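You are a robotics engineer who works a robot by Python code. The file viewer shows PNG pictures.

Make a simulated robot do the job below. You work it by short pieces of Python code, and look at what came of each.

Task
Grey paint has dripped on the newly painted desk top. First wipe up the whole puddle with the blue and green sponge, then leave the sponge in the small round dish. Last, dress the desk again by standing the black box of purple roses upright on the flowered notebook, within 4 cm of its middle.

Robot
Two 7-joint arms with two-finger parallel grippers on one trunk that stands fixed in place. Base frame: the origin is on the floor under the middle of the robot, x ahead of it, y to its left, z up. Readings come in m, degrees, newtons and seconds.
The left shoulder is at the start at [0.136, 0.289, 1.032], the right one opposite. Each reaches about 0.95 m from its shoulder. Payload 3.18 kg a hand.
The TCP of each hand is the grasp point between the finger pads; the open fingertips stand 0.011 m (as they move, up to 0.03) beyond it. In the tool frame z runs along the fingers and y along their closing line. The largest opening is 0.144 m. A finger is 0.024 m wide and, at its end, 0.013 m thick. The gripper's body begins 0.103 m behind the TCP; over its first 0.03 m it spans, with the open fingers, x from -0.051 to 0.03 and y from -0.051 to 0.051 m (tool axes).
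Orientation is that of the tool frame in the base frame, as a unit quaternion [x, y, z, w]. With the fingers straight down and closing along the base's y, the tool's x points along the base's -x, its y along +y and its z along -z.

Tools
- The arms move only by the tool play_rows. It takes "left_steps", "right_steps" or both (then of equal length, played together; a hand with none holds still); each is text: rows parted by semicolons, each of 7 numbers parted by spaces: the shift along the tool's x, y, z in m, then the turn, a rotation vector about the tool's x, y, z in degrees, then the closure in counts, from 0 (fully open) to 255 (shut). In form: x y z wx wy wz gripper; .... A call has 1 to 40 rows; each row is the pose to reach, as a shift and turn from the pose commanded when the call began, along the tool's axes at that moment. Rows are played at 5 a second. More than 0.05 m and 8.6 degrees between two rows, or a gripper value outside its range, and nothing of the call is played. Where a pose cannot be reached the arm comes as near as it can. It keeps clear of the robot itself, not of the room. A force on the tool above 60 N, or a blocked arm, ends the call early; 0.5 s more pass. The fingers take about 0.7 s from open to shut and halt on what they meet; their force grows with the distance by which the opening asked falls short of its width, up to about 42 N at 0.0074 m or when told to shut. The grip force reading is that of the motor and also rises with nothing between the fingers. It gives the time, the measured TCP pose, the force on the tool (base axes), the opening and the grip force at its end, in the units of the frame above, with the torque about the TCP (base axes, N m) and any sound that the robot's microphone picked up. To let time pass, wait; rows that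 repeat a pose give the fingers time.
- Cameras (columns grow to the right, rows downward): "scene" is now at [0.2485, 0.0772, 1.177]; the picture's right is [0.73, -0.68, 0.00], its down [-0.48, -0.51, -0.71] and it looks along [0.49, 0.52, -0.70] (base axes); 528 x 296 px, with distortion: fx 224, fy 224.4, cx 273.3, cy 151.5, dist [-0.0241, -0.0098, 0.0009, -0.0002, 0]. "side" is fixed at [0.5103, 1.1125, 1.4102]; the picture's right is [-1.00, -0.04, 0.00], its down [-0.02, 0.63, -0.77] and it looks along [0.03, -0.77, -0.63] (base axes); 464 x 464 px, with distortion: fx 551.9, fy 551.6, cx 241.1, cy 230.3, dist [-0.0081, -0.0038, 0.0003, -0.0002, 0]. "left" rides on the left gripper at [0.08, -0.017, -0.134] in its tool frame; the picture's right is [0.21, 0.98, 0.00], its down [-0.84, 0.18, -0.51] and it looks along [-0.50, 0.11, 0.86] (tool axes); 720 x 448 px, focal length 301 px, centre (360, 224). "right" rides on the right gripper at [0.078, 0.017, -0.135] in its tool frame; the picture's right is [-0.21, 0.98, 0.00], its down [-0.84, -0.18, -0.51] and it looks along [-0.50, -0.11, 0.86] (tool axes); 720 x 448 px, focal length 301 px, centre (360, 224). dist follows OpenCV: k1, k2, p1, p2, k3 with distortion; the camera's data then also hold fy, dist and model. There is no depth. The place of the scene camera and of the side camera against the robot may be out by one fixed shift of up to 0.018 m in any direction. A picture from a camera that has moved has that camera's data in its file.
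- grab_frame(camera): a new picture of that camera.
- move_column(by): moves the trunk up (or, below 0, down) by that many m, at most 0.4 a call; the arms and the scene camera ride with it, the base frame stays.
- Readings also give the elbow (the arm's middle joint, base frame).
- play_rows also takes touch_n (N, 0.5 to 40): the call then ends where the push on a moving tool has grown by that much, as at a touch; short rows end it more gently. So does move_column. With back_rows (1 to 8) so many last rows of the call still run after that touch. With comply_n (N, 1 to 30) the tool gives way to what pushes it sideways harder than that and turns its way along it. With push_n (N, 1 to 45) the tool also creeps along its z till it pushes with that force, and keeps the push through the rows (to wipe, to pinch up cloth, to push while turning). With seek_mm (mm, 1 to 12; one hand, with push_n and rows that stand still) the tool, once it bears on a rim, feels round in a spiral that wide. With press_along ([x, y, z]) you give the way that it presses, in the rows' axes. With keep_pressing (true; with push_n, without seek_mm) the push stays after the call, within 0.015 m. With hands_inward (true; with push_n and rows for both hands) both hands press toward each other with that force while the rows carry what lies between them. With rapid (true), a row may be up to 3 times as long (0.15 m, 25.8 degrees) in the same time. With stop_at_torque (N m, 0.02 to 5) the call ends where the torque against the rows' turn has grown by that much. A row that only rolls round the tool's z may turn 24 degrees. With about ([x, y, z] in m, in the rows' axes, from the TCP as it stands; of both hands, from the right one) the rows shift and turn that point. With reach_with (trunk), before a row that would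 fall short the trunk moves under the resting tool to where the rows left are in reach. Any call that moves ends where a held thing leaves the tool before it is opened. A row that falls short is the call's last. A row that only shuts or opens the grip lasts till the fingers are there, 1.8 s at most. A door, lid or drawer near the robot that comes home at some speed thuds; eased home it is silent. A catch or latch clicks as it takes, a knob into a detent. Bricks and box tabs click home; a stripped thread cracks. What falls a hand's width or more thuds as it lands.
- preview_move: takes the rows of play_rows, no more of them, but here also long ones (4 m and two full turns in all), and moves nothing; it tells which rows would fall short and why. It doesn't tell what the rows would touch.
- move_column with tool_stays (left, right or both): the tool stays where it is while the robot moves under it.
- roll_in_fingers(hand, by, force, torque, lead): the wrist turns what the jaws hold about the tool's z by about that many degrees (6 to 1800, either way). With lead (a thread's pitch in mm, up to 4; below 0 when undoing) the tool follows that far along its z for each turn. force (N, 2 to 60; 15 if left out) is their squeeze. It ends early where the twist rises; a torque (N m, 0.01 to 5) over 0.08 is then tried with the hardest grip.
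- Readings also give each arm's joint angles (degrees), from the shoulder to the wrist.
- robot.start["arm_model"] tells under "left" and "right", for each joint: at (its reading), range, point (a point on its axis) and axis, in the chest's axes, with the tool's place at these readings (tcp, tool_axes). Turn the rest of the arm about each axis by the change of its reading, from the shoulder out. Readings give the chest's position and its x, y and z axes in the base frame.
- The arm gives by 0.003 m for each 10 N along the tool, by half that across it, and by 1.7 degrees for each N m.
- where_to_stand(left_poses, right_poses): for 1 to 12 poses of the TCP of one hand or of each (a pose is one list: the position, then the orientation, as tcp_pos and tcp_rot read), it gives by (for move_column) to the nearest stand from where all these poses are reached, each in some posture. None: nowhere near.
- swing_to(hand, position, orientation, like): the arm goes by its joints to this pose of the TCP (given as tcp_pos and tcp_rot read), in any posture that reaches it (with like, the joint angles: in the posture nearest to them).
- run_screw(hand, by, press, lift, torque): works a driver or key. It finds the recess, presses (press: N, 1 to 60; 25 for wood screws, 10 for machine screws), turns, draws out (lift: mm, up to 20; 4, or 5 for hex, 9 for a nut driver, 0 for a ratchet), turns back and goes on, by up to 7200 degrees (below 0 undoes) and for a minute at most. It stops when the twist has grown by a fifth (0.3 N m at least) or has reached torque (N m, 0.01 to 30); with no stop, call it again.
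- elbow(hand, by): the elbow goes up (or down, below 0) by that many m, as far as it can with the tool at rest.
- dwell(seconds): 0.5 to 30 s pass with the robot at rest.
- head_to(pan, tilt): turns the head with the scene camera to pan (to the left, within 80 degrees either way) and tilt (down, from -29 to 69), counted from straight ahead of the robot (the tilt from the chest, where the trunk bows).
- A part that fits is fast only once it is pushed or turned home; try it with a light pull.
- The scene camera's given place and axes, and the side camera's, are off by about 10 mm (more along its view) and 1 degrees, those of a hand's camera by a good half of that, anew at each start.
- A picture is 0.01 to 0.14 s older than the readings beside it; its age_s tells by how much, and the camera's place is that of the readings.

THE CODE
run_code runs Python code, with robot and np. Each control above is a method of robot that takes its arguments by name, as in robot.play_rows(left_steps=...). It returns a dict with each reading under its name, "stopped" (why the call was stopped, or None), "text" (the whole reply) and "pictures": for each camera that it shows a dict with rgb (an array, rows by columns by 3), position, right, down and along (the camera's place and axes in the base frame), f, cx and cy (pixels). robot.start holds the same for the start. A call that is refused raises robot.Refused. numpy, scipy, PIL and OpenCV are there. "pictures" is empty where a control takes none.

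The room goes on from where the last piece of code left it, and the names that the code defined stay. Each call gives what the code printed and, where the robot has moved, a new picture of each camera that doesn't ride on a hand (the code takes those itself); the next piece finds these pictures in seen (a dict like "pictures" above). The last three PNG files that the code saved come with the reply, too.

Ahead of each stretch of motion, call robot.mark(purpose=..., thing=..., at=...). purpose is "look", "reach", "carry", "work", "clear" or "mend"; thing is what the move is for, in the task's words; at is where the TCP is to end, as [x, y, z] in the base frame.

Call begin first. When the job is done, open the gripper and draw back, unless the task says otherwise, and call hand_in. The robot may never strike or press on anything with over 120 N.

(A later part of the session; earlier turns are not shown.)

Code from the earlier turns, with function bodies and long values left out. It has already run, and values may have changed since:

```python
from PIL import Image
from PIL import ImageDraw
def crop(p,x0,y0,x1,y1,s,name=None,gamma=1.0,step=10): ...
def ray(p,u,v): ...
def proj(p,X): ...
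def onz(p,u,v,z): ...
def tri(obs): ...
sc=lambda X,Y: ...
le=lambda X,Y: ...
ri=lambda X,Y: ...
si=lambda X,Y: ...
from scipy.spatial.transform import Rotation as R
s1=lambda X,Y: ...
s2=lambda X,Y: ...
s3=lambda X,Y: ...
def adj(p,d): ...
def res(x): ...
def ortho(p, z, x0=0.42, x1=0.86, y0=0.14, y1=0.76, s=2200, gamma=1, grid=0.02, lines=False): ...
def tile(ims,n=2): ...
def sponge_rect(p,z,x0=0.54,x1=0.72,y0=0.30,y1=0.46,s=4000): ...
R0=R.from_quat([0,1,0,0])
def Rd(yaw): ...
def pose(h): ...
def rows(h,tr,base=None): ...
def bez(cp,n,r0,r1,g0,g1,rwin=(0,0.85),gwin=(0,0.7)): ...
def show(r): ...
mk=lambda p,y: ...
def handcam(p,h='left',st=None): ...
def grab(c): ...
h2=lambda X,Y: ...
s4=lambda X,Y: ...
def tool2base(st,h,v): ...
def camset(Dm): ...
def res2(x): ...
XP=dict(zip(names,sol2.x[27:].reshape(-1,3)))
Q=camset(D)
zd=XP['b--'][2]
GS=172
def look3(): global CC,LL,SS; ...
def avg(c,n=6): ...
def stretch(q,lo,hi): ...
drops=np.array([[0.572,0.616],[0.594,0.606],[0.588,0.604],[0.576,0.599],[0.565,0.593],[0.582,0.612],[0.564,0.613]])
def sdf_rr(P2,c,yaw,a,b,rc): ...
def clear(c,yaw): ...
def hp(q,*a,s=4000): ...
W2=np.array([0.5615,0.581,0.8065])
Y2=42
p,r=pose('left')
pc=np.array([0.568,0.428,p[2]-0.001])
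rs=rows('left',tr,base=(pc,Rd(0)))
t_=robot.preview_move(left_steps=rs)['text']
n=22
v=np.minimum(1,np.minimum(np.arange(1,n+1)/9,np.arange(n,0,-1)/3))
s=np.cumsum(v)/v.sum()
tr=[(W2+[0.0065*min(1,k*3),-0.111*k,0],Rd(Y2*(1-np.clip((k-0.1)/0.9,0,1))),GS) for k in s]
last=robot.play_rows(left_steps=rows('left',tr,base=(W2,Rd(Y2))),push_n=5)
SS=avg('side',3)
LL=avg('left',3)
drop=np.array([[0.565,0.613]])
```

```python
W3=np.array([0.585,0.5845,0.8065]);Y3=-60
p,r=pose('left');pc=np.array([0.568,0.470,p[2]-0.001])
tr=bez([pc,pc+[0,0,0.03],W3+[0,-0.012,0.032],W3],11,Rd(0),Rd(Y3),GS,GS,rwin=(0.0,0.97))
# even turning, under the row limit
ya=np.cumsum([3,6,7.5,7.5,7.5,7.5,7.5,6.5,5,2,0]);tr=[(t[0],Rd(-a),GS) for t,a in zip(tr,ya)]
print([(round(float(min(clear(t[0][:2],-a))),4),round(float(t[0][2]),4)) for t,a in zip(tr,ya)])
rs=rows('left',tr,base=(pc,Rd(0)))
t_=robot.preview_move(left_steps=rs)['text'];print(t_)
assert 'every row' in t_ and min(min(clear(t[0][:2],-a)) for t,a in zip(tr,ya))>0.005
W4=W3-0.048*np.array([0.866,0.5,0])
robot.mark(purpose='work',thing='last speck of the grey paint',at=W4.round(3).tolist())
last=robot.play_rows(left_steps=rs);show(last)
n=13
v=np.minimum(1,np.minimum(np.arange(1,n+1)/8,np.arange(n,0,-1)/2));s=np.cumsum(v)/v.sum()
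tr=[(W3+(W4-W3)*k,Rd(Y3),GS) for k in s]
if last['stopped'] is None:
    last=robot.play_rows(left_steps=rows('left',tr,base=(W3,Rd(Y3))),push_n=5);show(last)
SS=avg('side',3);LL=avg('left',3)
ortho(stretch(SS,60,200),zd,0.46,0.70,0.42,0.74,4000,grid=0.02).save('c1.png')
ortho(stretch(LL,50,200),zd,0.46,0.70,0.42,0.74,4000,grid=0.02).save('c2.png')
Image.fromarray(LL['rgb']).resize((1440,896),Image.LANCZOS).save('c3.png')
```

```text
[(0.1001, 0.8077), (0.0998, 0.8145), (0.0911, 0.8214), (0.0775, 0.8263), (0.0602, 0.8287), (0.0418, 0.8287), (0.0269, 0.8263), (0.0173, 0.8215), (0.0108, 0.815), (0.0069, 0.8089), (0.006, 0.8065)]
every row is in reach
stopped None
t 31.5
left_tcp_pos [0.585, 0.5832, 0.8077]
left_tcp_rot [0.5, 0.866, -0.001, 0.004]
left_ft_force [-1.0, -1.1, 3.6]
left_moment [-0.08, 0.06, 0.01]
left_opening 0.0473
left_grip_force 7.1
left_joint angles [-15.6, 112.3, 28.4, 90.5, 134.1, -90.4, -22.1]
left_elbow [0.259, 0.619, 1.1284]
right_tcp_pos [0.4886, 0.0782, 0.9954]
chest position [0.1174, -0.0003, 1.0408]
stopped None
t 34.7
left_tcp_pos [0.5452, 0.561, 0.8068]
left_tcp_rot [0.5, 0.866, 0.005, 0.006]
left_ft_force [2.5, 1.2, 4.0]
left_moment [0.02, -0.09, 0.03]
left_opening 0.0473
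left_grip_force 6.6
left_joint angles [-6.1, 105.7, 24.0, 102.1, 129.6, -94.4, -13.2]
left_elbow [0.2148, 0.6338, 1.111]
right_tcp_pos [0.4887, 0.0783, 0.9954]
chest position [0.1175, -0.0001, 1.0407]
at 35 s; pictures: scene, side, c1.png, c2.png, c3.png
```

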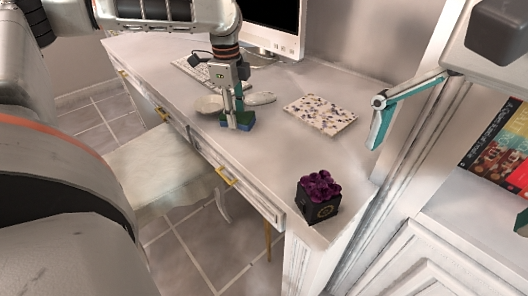

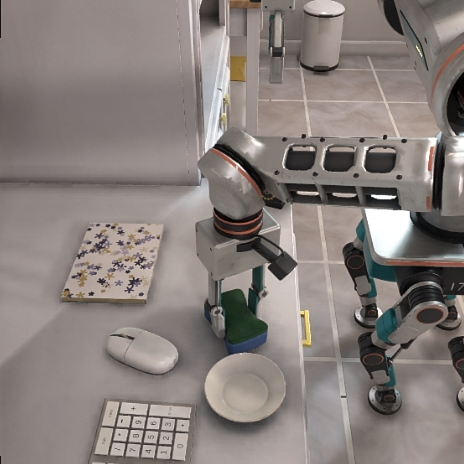

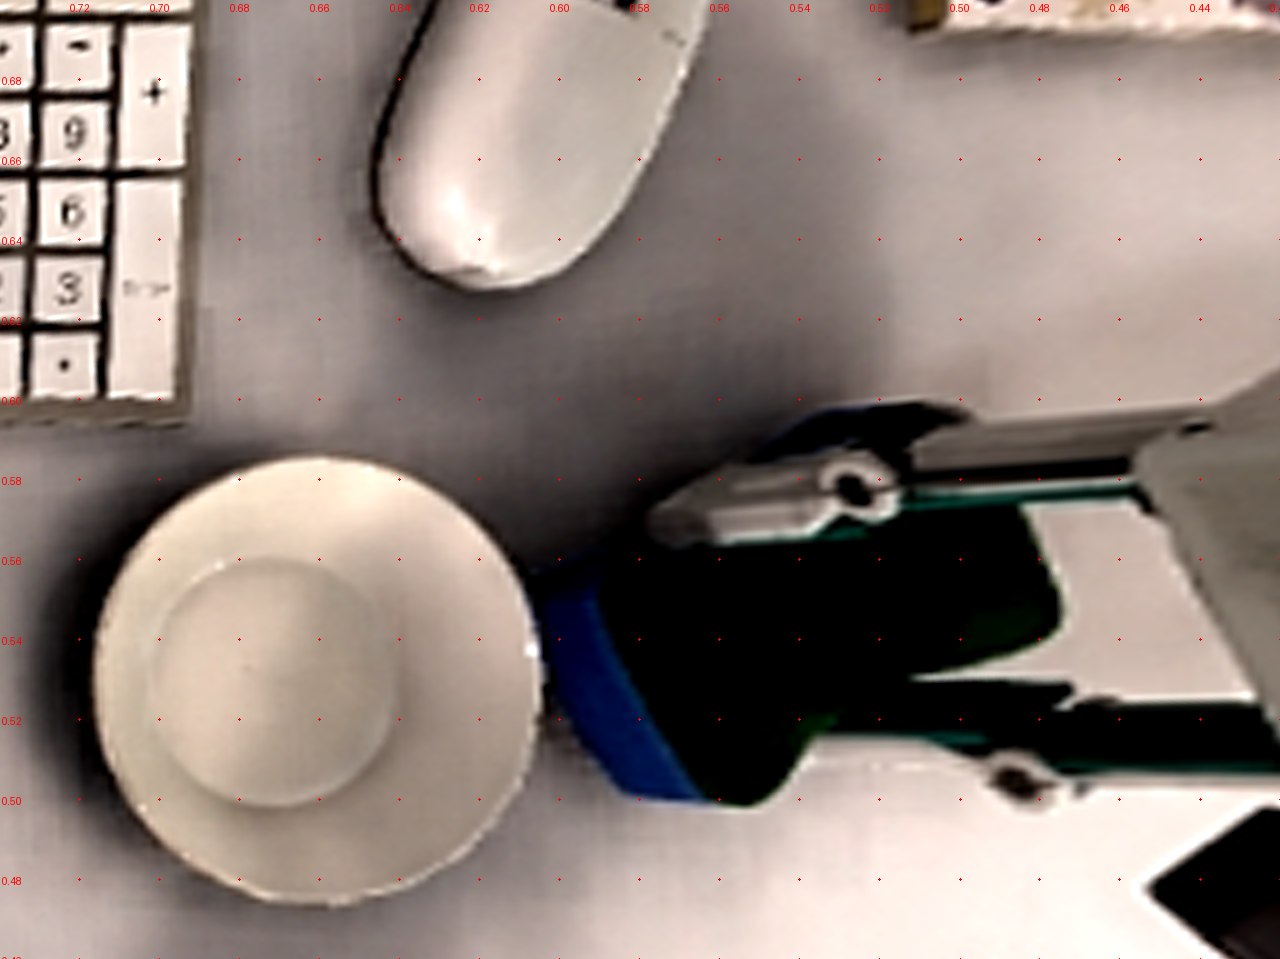

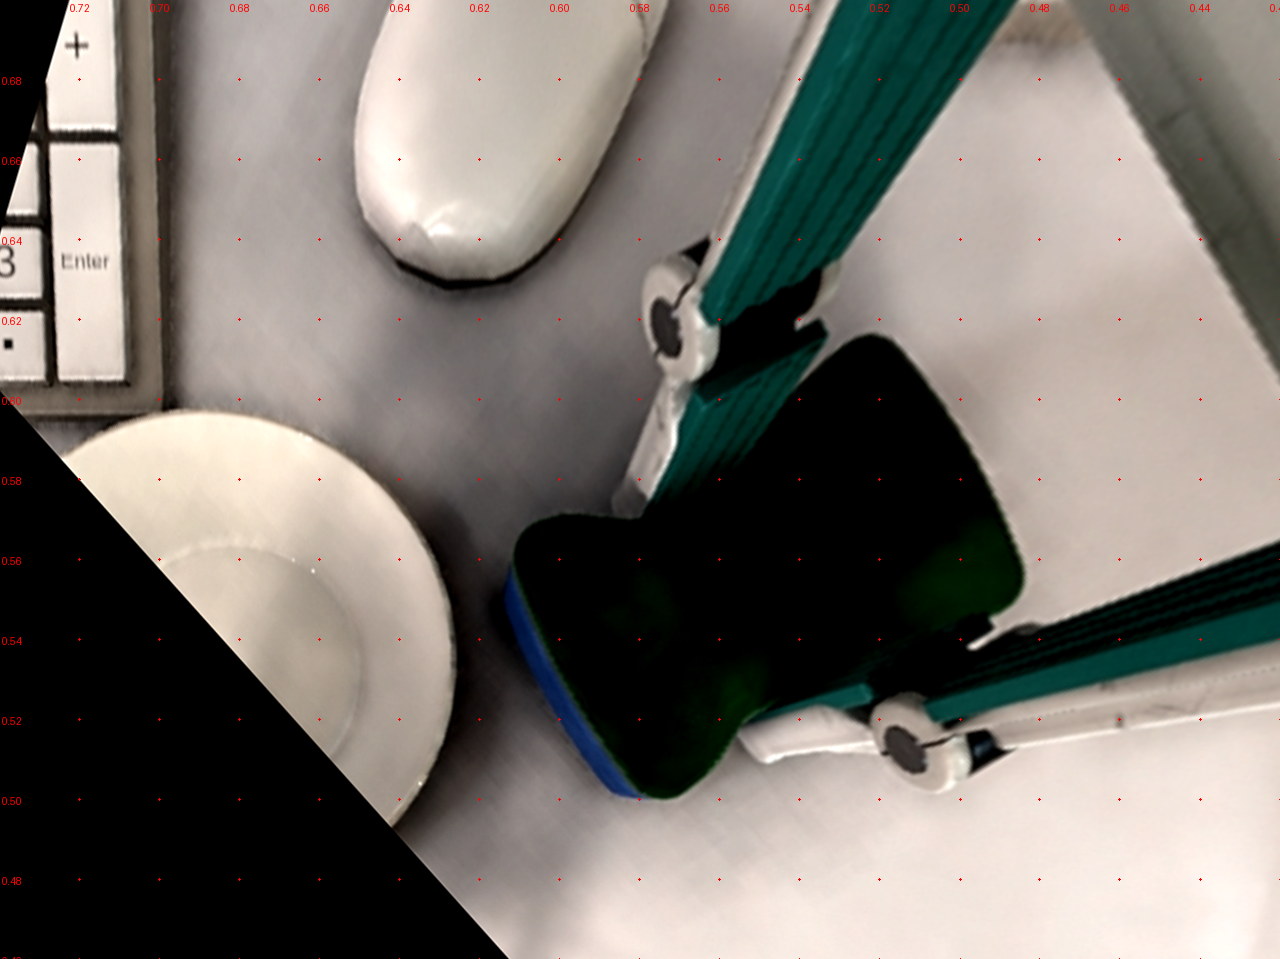

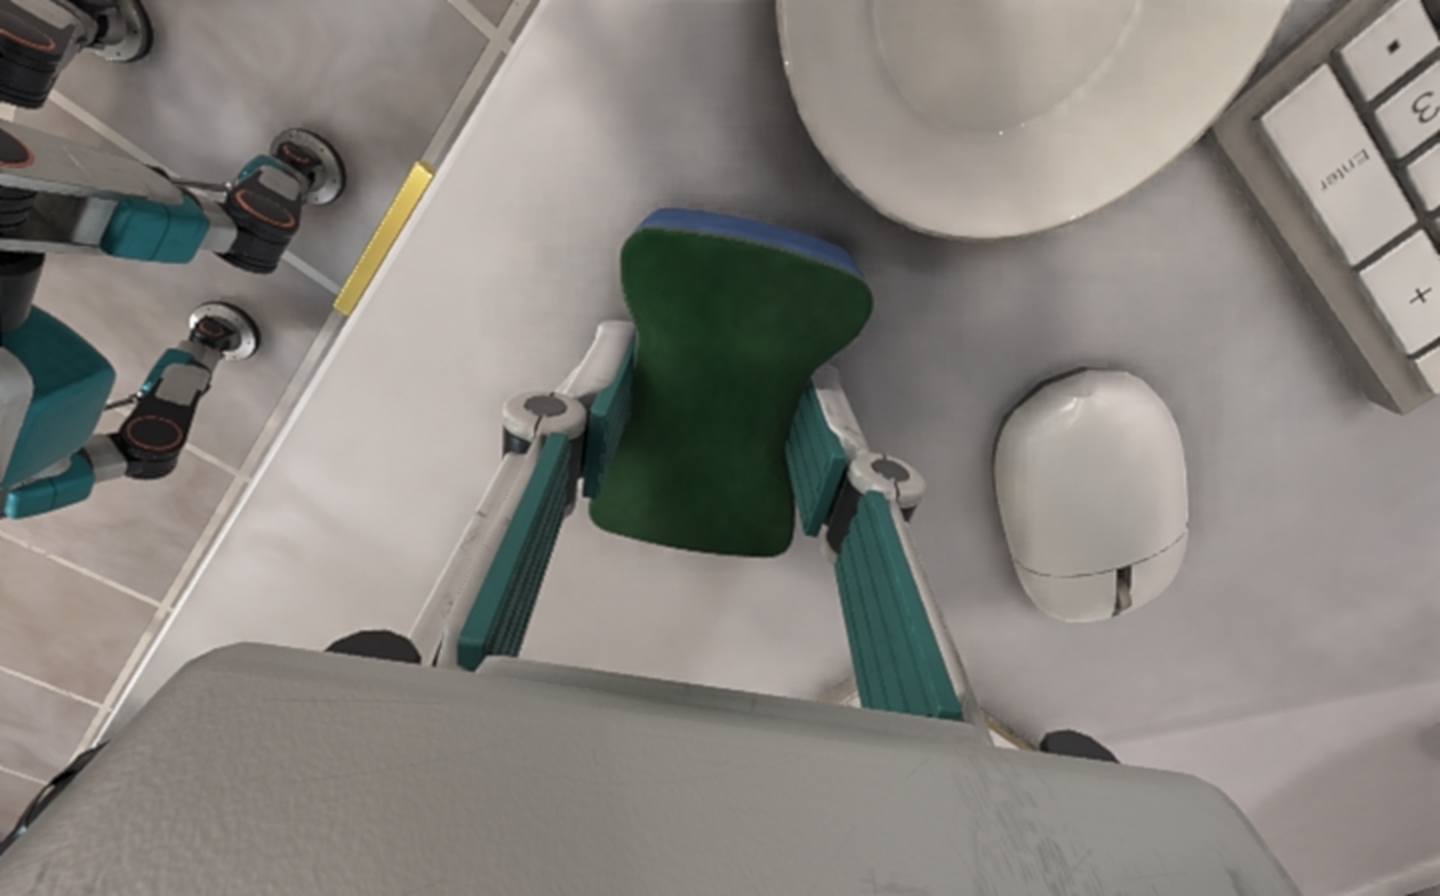

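```python
robot.mark(purpose='carry',thing='blue and green sponge',at=[0.531,0.678,0.829])
p,r=pose('left');pc=np.array([W4[0],W4[1],p[2]-0.001])
Dp=np.array([0.5295,0.678,0.841]);YD=-20
tr=bez([pc,pc+[0,-0.004,0.06],pc+[0,0.0,0.07],Dp+[0,0,0.04],Dp],10,Rd(Y3),Rd(YD),GS,GS,rwin=(0.05,0.9))
print([(round(float(min(clear(t[0][:2],(t[1]*R0.inv()).as_euler('zyx',degrees=True)[0]))),4),round(float(t[0][2]),4)) for t in tr])
rs=rows('left',tr,base=(pc,Rd(Y3)))
t_=robot.preview_move(left_steps=rs)['text'];print(t_)
assert 'every row' in t_
assert all(t[0][2]>0.8405 or min(clear(t[0][:2],(t[1]*R0.inv()).as_euler('zyx',degrees=True)[0]))>0.003 for t in tr)
last=robot.play_rows(left_steps=rs);show(last)
SS=avg('side',3);LL=avg('left',3);CC=avg('scene',3)
tile([ortho(q,zd+0.028,0.45,0.61,0.60,0.76,3200) for q in (SS,LL,CC)],3).save('c1.png')
ortho(stretch(LL,80,210),zd,0.44,0.68,0.42,0.74,4000,grid=0.02).save('c2.png')
Image.fromarray(LL['rgb']).resize((1440,896),Image.LANCZOS).save('c3.png')
```

```text
[(0.0104, 0.8101), (0.0105, 0.8227), (0.0082, 0.8421), (-0.0058, 0.8612), (-0.0288, 0.8689), (-0.0468, 0.8692), (-0.0643, 0.8644), (-0.0788, 0.8556), (-0.085, 0.8453), (-0.0855, 0.841)]
every row is in reach
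stopped None
t 37.1
left_tcp_pos [0.5289, 0.6786, 0.8381]
left_tcp_rot [0.172, 0.985, 0.0, 0.002]
left_ft_force [0.1, 0.3, -0.2]
left_moment [0.0, 0.04, -0.03]
left_opening 0.0468
left_grip_force 6.3
left_joint angles [5.5, 103.2, 14.1, 85.6, 135.2, -103.1, 11.3]
left_elbow [0.1953, 0.6415, 1.11]
right_tcp_pos [0.4887, 0.0785, 0.9957]
chest position [0.117, -0.0002, 1.0407]
at 37 s; pictures: scene, side, c1.png, c2.png, c3.png
```

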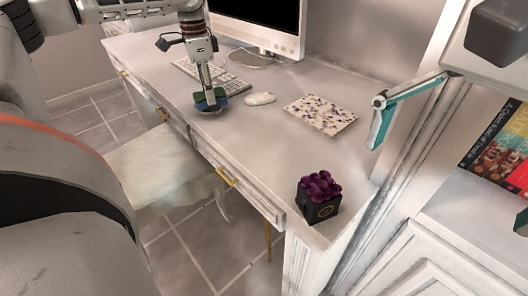

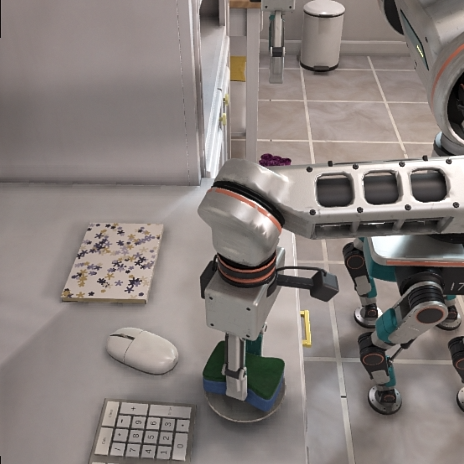

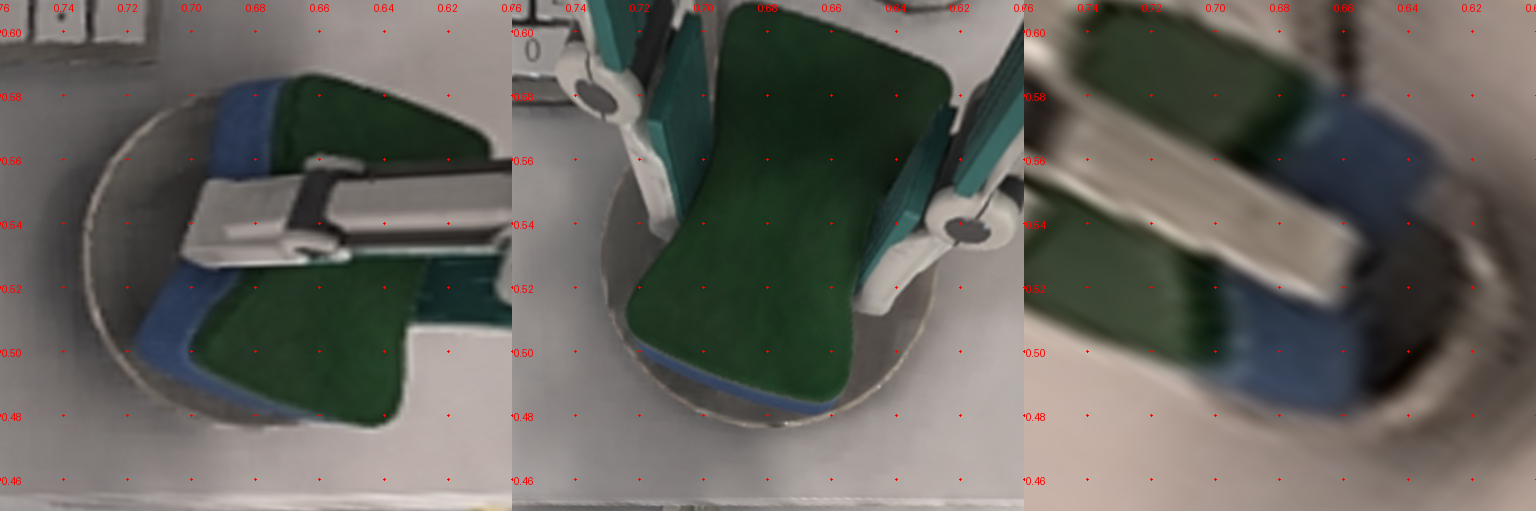

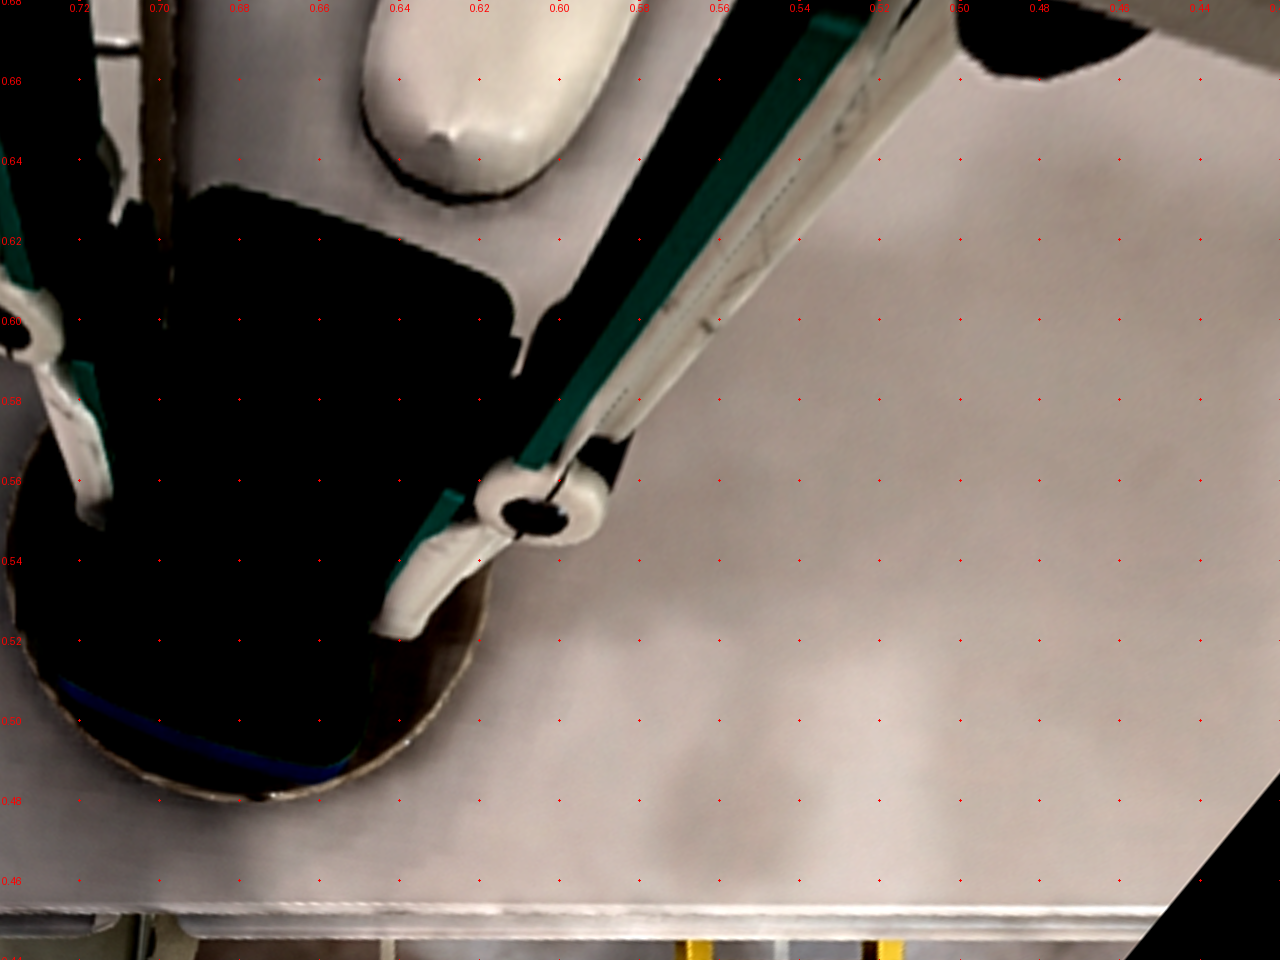

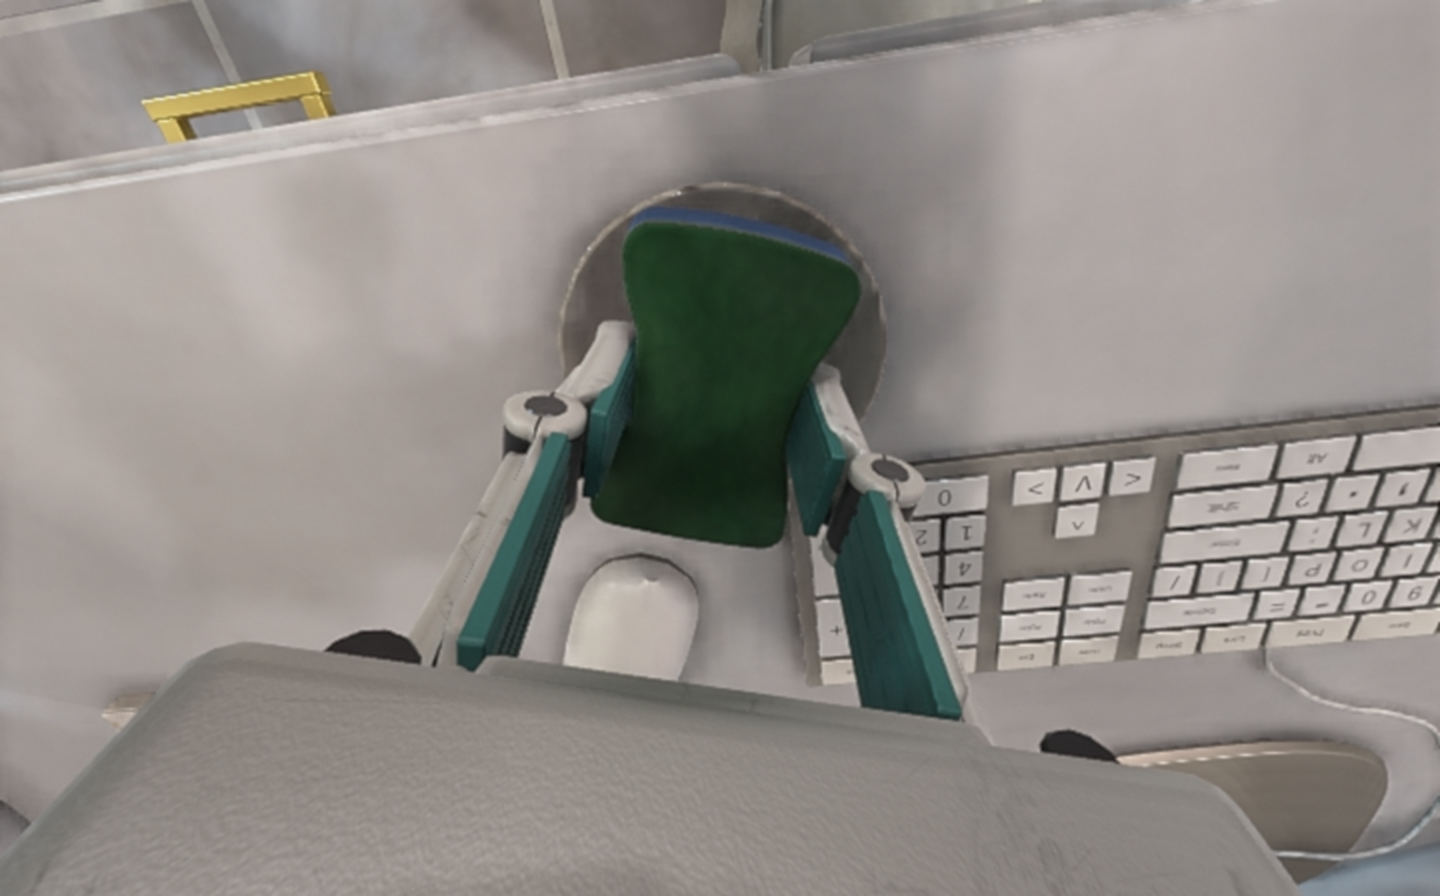

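```python
p,r=pose('left')
tr=[(p+[0.0005,0,-dz],r,GS) for dz in (0.003,0.006,0.008,0.010,0.012)]
last=robot.play_rows(left_steps=rows('left',tr),touch_n=1.8);show(last)
robot.mark(purpose='clear',thing='blue and green sponge',at=list(last['left_tcp_pos']))
last=robot.play_rows(left_steps='0 0 0 0 0 0 105');show(last)
_,LL=grab('left');Image.fromarray(LL['rgb']).resize((1440,896),Image.LANCZOS).save('c1.png')
_,SS=grab('side');crop(SS,180,310,310,440,7,'c2.png')
# box: top-down views at the rim height and the foot
tile([ortho(Q[c],z,0.43,0.55,0.155,0.275,4000,gamma=0.5) for z in (zd,0.8335) for c in ('left','right','side')],3).save('c3.png')
B=np.array([XP[k] for k in ['b-+','b++','b+-','b--']]);T=np.array([XP[k] for k in ['t-+','t++','t+-','t--']])
print(B.mean(0),T.mean(0))
for A in (B,T):
    e=np.roll(A,-1,0)-A;print(np.linalg.norm(e,axis=1),np.degrees(np.arctan2(e[:,1],e[:,0]))%90-90)
N=np.array([onz(Q['side'],*s1(*a),0.780) for a in [(280,160),(793,171),(675,693),(76,683)]]);print(N,N.mean(0))
print(tri([(Q['right'],*ri(375,165)),(Q['left'],*le(105,172)),(Q['side'],*s2(800,275))]))
```

```text
stopped stopped in row 5 (left hand): the force on the tool changed by as much as was asked; the commanded pose now lies on the row's line, as far along as the tool got
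t 38.9
left_tcp_pos [0.5308, 0.6776, 0.8275]
left_tcp_rot [0.172, 0.985, 0.0, 0.002]
left_ft_force [-0.1, 0.3, 0.9]
left_moment [-0.01, 0.0, 0.0]
left_opening 0.0468
left_grip_force 6.7
left_joint angles [4.5, 102.9, 14.1, 85.9, 134.3, -101.6, 10.8]
left_elbow [0.1934, 0.6393, 1.1049]
right_tcp_pos [0.4886, 0.0784, 0.9955]
chest position [0.1168, -0.0002, 1.0408]
stopped None
t 39.4
left_tcp_pos [0.5307, 0.6776, 0.8273]
left_tcp_rot [0.172, 0.985, 0.0, 0.002]
left_ft_force [0.2, 0.0, 0.6]
left_moment [-0.01, 0.03, -0.02]
left_opening 0.0848
left_grip_force 0.1
left_joint angles [4.5, 102.9, 14.1, 85.9, 134.3, -101.6, 10.8]
left_elbow [0.1934, 0.6393, 1.1049]
right_tcp_pos [0.4887, 0.0784, 0.9955]
chest position [0.117, -0.0002, 1.0407]
[0.4902 0.2159 0.7684] [0.4893 0.2164 0.8334]
[0.0632 0.0621 0.0628 0.062 ] [-20.0515 -20.3549 -20.0911 -19.9854]
[0.0591 0.0589 0.0586 0.0601] [-20.9369 -20.3197 -19.7476 -19.8266]
[[0.8268 0.3241 0.78  ]
 [0.6905 0.3246 0.78  ]
 [0.69   0.5133 0.78  ]
 [0.8259 0.5146 0.78  ]] [0.7583 0.4191 0.78  ]
(array([0.4622, 0.2039, 0.8486]), [array([-0.4, -1.1]), array([0.4, 1.8]), array([0.3, 0.1])])
at 39 s; pictures: scene, side, c1.png, c2.png, c3.png
```

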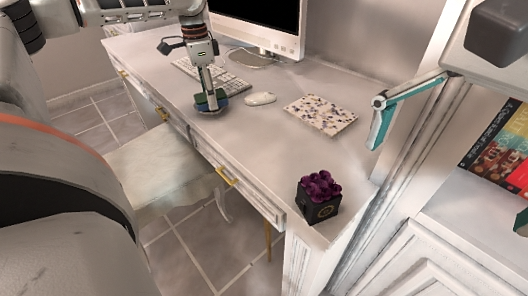

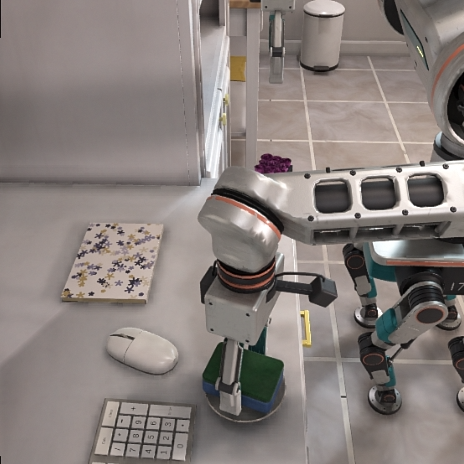

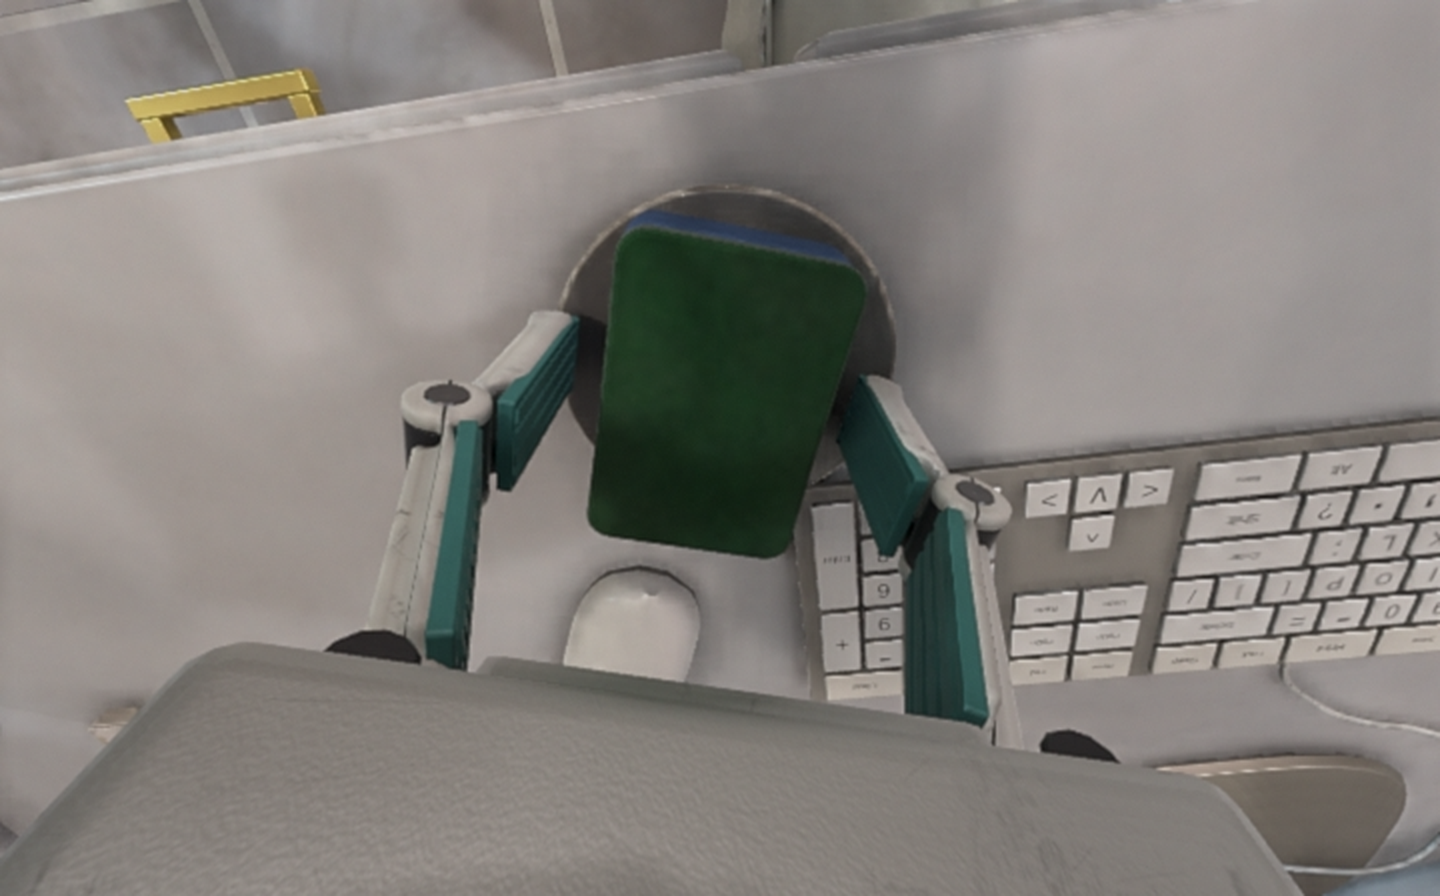

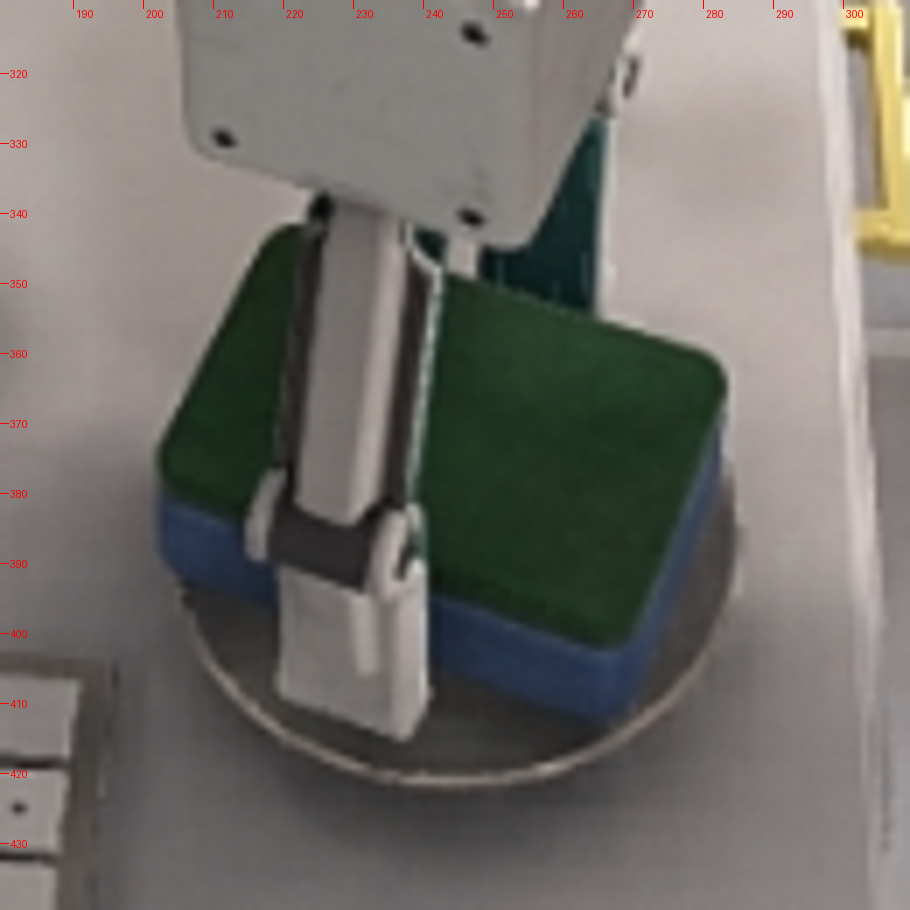

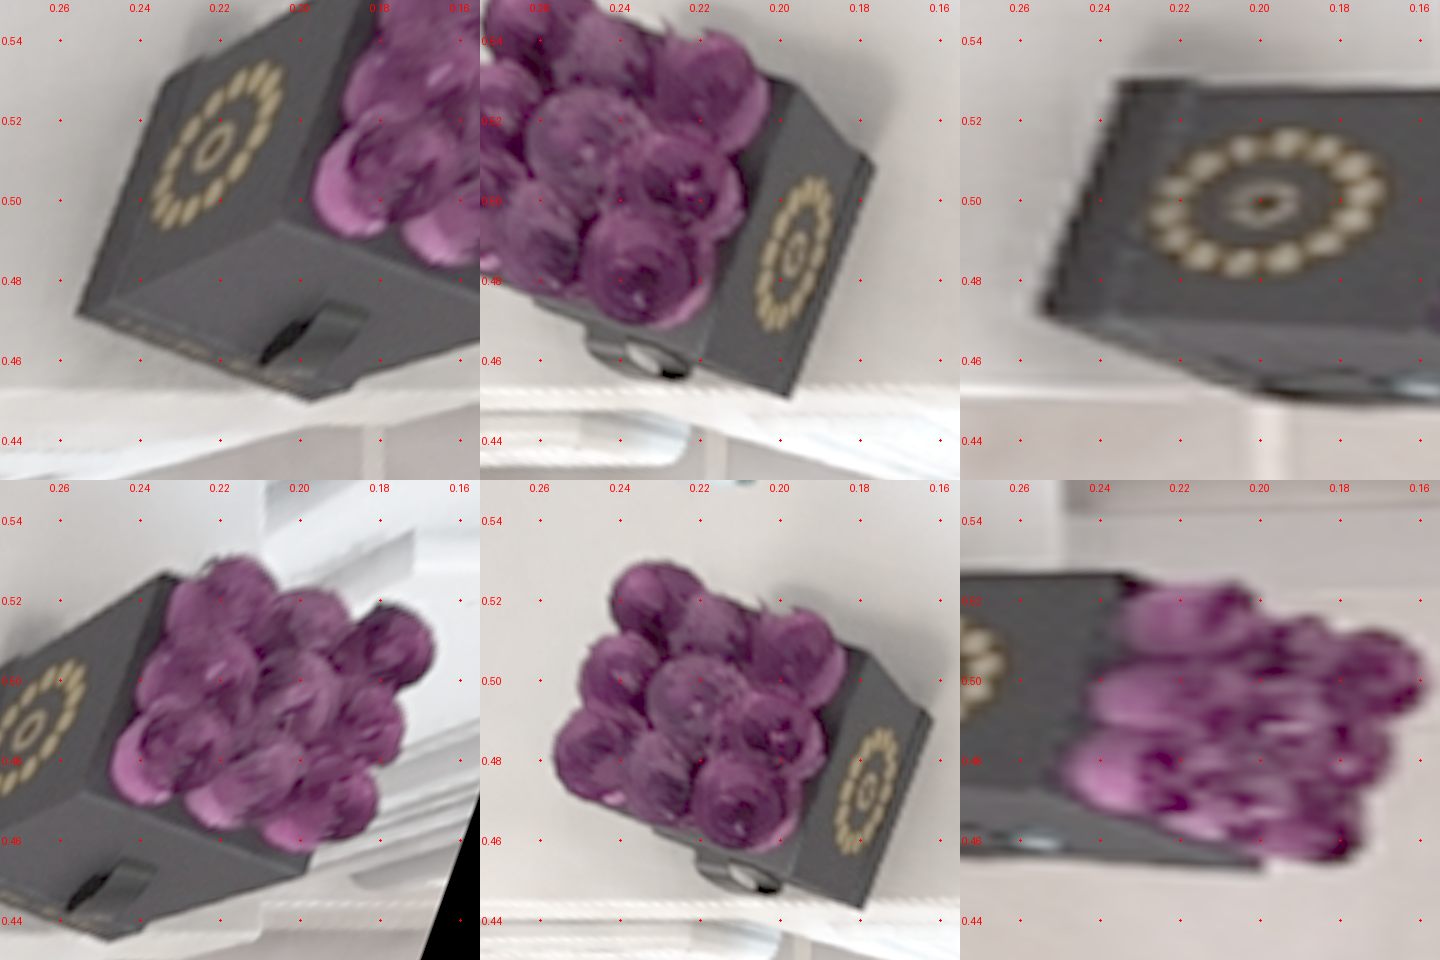

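```python
BX=np.array([0.490,0.216,0.822]);NB=np.array([0.758,0.419,0.8335])
def Rp(yaw,pitch): return R.from_euler('z',yaw,degrees=True)*R.from_euler('y',-pitch,degrees=True)*R0
pr,rr=pose('right')
for pitch in (0,12):
  for y2 in (0,):
    print(pitch,Rp(0,pitch).apply([0,0,1]))
    long=[([0.53,0.66,0.9],Rd(-20),80),(BX+[0,0,0.075],Rp(-20,pitch),80),(BX,Rp(-20,pitch),80),(BX+[0,0,0.05],Rp(-20,pitch),80),(NB+[0,0,0.04],Rp(y2,pitch),80),(NB,Rp(y2,pitch),80),(NB+[-0.02,0,0.08],Rp(y2,pitch),80),(NB+[-0.15,0,0.14],Rp(y2,pitch),80)]
    rl=[(pr,rr,0)]+[([0.47,-0.05,pr[2]],rr,0)]*7
    print(robot.preview_move(left_steps=rows('left',long),right_steps=rows('right',rl))['text'])
    print(robot.where_to_stand(left_poses=[list(NB+[0,0,dz])+list(Rp(y2,pitch).as_quat()) for dz in (0,0.04)])['text'])
Image.fromarray(CC['rgb']).resize((1584,888),Image.LANCZOS).save('c1.png')
```

```text
0 [ 0.  0. -1.]
every row is in reach
by: -0.1
12 [ 0.2079  0.     -0.9781]
every row is in reach
by: -0.1
at 39 s; pictures: scene, side, c1.png
```

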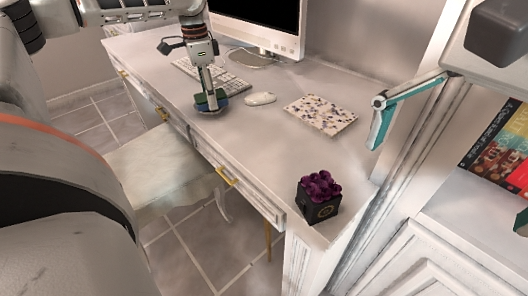

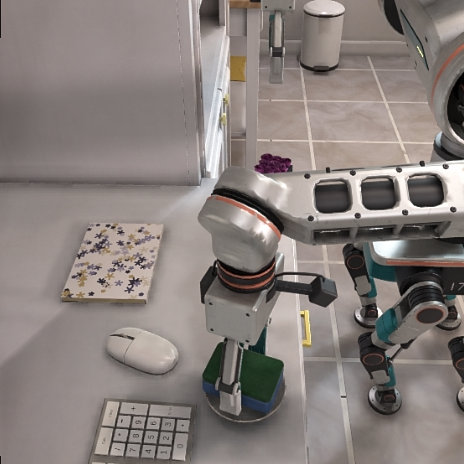

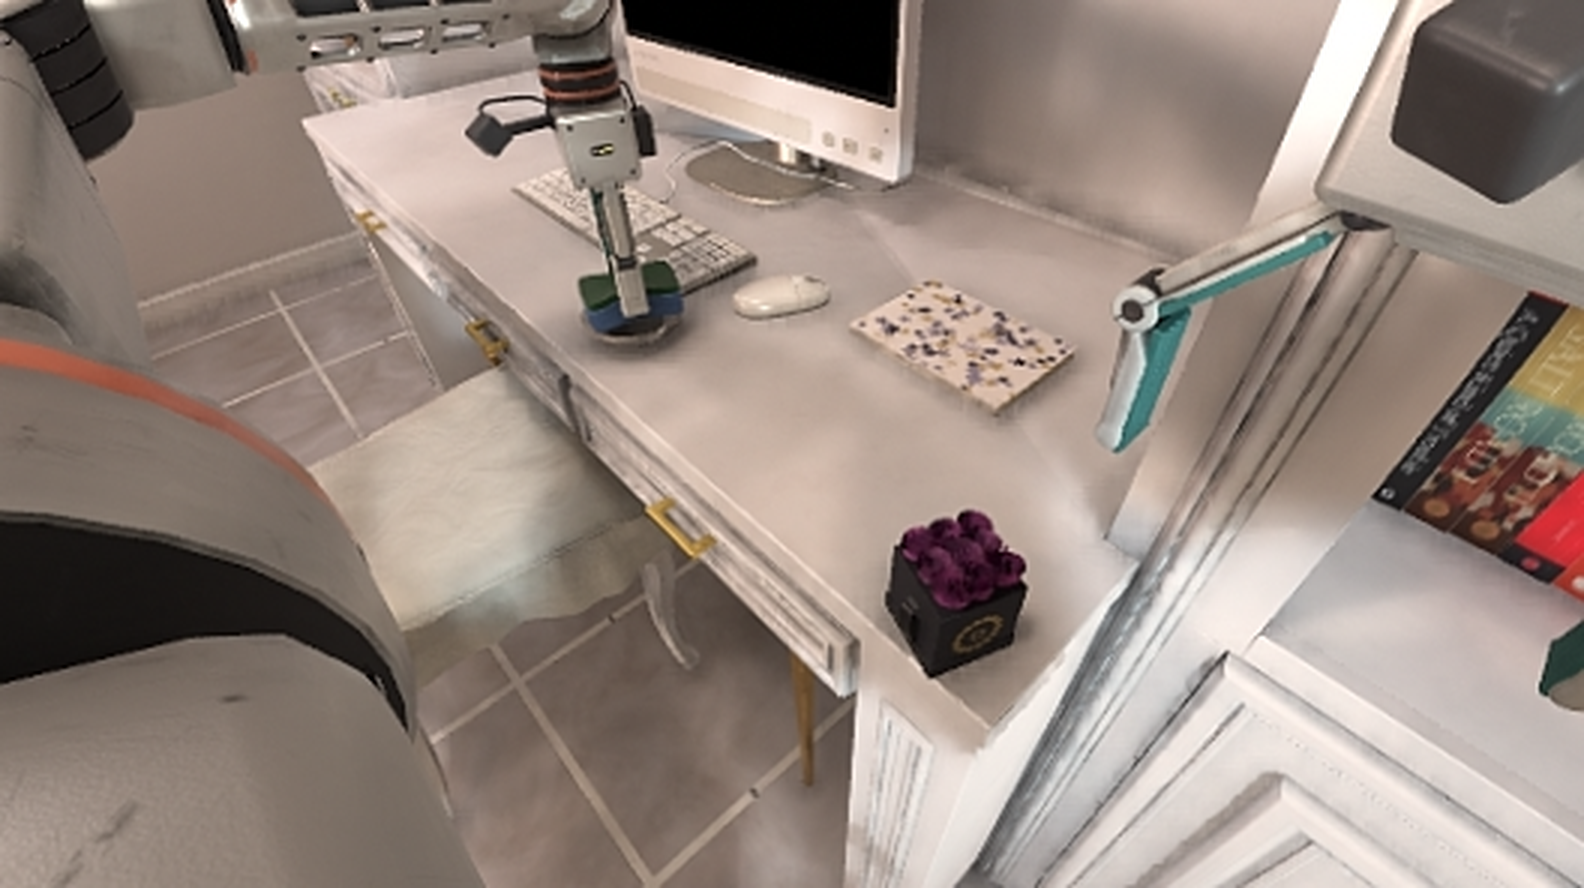

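```python
p,r=pose('left');pr,rr=pose('right')
A=BX+[0,0,0.072]
tr=[(p+[0,0,0.012],r,105),(p+[0,0,0.036],r,105),(p+[0,-0.012,0.062],r,103)]
mid=bez([tr[-1][0],p+[0,-0.05,0.11],A+[0,0.03,0.05],A],200,r,Rd(-20),103,85)
C=np.array([m[0] for m in mid]);L=np.r_[0,np.cumsum(np.linalg.norm(np.diff(C,axis=0),axis=1))]
v=np.array([.85,1,1,1,1,1,1,1,1,.85,.62,.38,.15]);s=np.cumsum(v)/v.sum()
for k in s: tr.append((np.array([np.interp(k*L[-1],L,C[:,j]) for j in range(3)]),Rd(-20),103-18*k))
print(np.round(np.linalg.norm(np.diff([p]+[t[0] for t in tr],axis=0),axis=1),3),[round(float(t[0][2]),3) for t in tr])
rt=bez([pr,[0.475,-0.04,pr[2]]],10,rr,rr,0,0);rt+= [rt[-1]]*(len(tr)-len(rt))
ls,rs=rows('left',tr),rows('right',rt)
t_=robot.preview_move(left_steps=ls,right_steps=rs)['text'];print(t_)
assert 'every row' in t_
robot.mark(purpose='reach',thing='black box of purple roses',at=BX.tolist())
last=robot.play_rows(left_steps=ls,right_steps=rs);show(last)
SS=avg('side',3);LL=avg('left',2)
im=Image.fromarray(((LL['rgb']/255.)**0.7*255).astype(np.uint8)).resize((1440,896),Image.LANCZOS);d=ImageDraw.Draw(im)
for u,v_ in proj(LL,np.r_[B,T]):d.ellipse([2*u-2,2*v_-2,2*u+4,2*v_+4],fill=(0,255,0))
im.save('c1.png')
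ortho(stretch(SS,60,210),zd,0.44,0.70,0.36,0.74,3500,grid=0.02).save('c2.png')
```

```text
[0.012 0.024 0.029 0.036 0.043 0.043 0.043 0.043 0.043 0.043 0.043 0.043
 0.036 0.027 0.016 0.006] [0.839, 0.863, 0.889, 0.906, 0.916, 0.922, 0.926, 0.928, 0.929, 0.928, 0.926, 0.921, 0.915, 0.907, 0.899, 0.894]
every row is in reach
stopped None
t 43.2
left_tcp_pos [0.4891, 0.2181, 0.8978]
left_tcp_rot [0.175, 0.985, 0.0, 0.0]
left_ft_force [0.5, 0.1, 0.0]
left_moment [-0.01, 0.03, 0.04]
left_opening 0.0942
left_grip_force 0.1
left_joint angles [-17.5, 138.7, 55.5, 125.3, 144.3, -86.0, 73.3]
left_elbow [0.3434, 0.5105, 1.2357]
right_tcp_pos [0.4748, -0.0386, 0.9968]
chest position [0.1166, -0.0003, 1.0409]
at 43 s; pictures: scene, side, c1.png, c2.png
```

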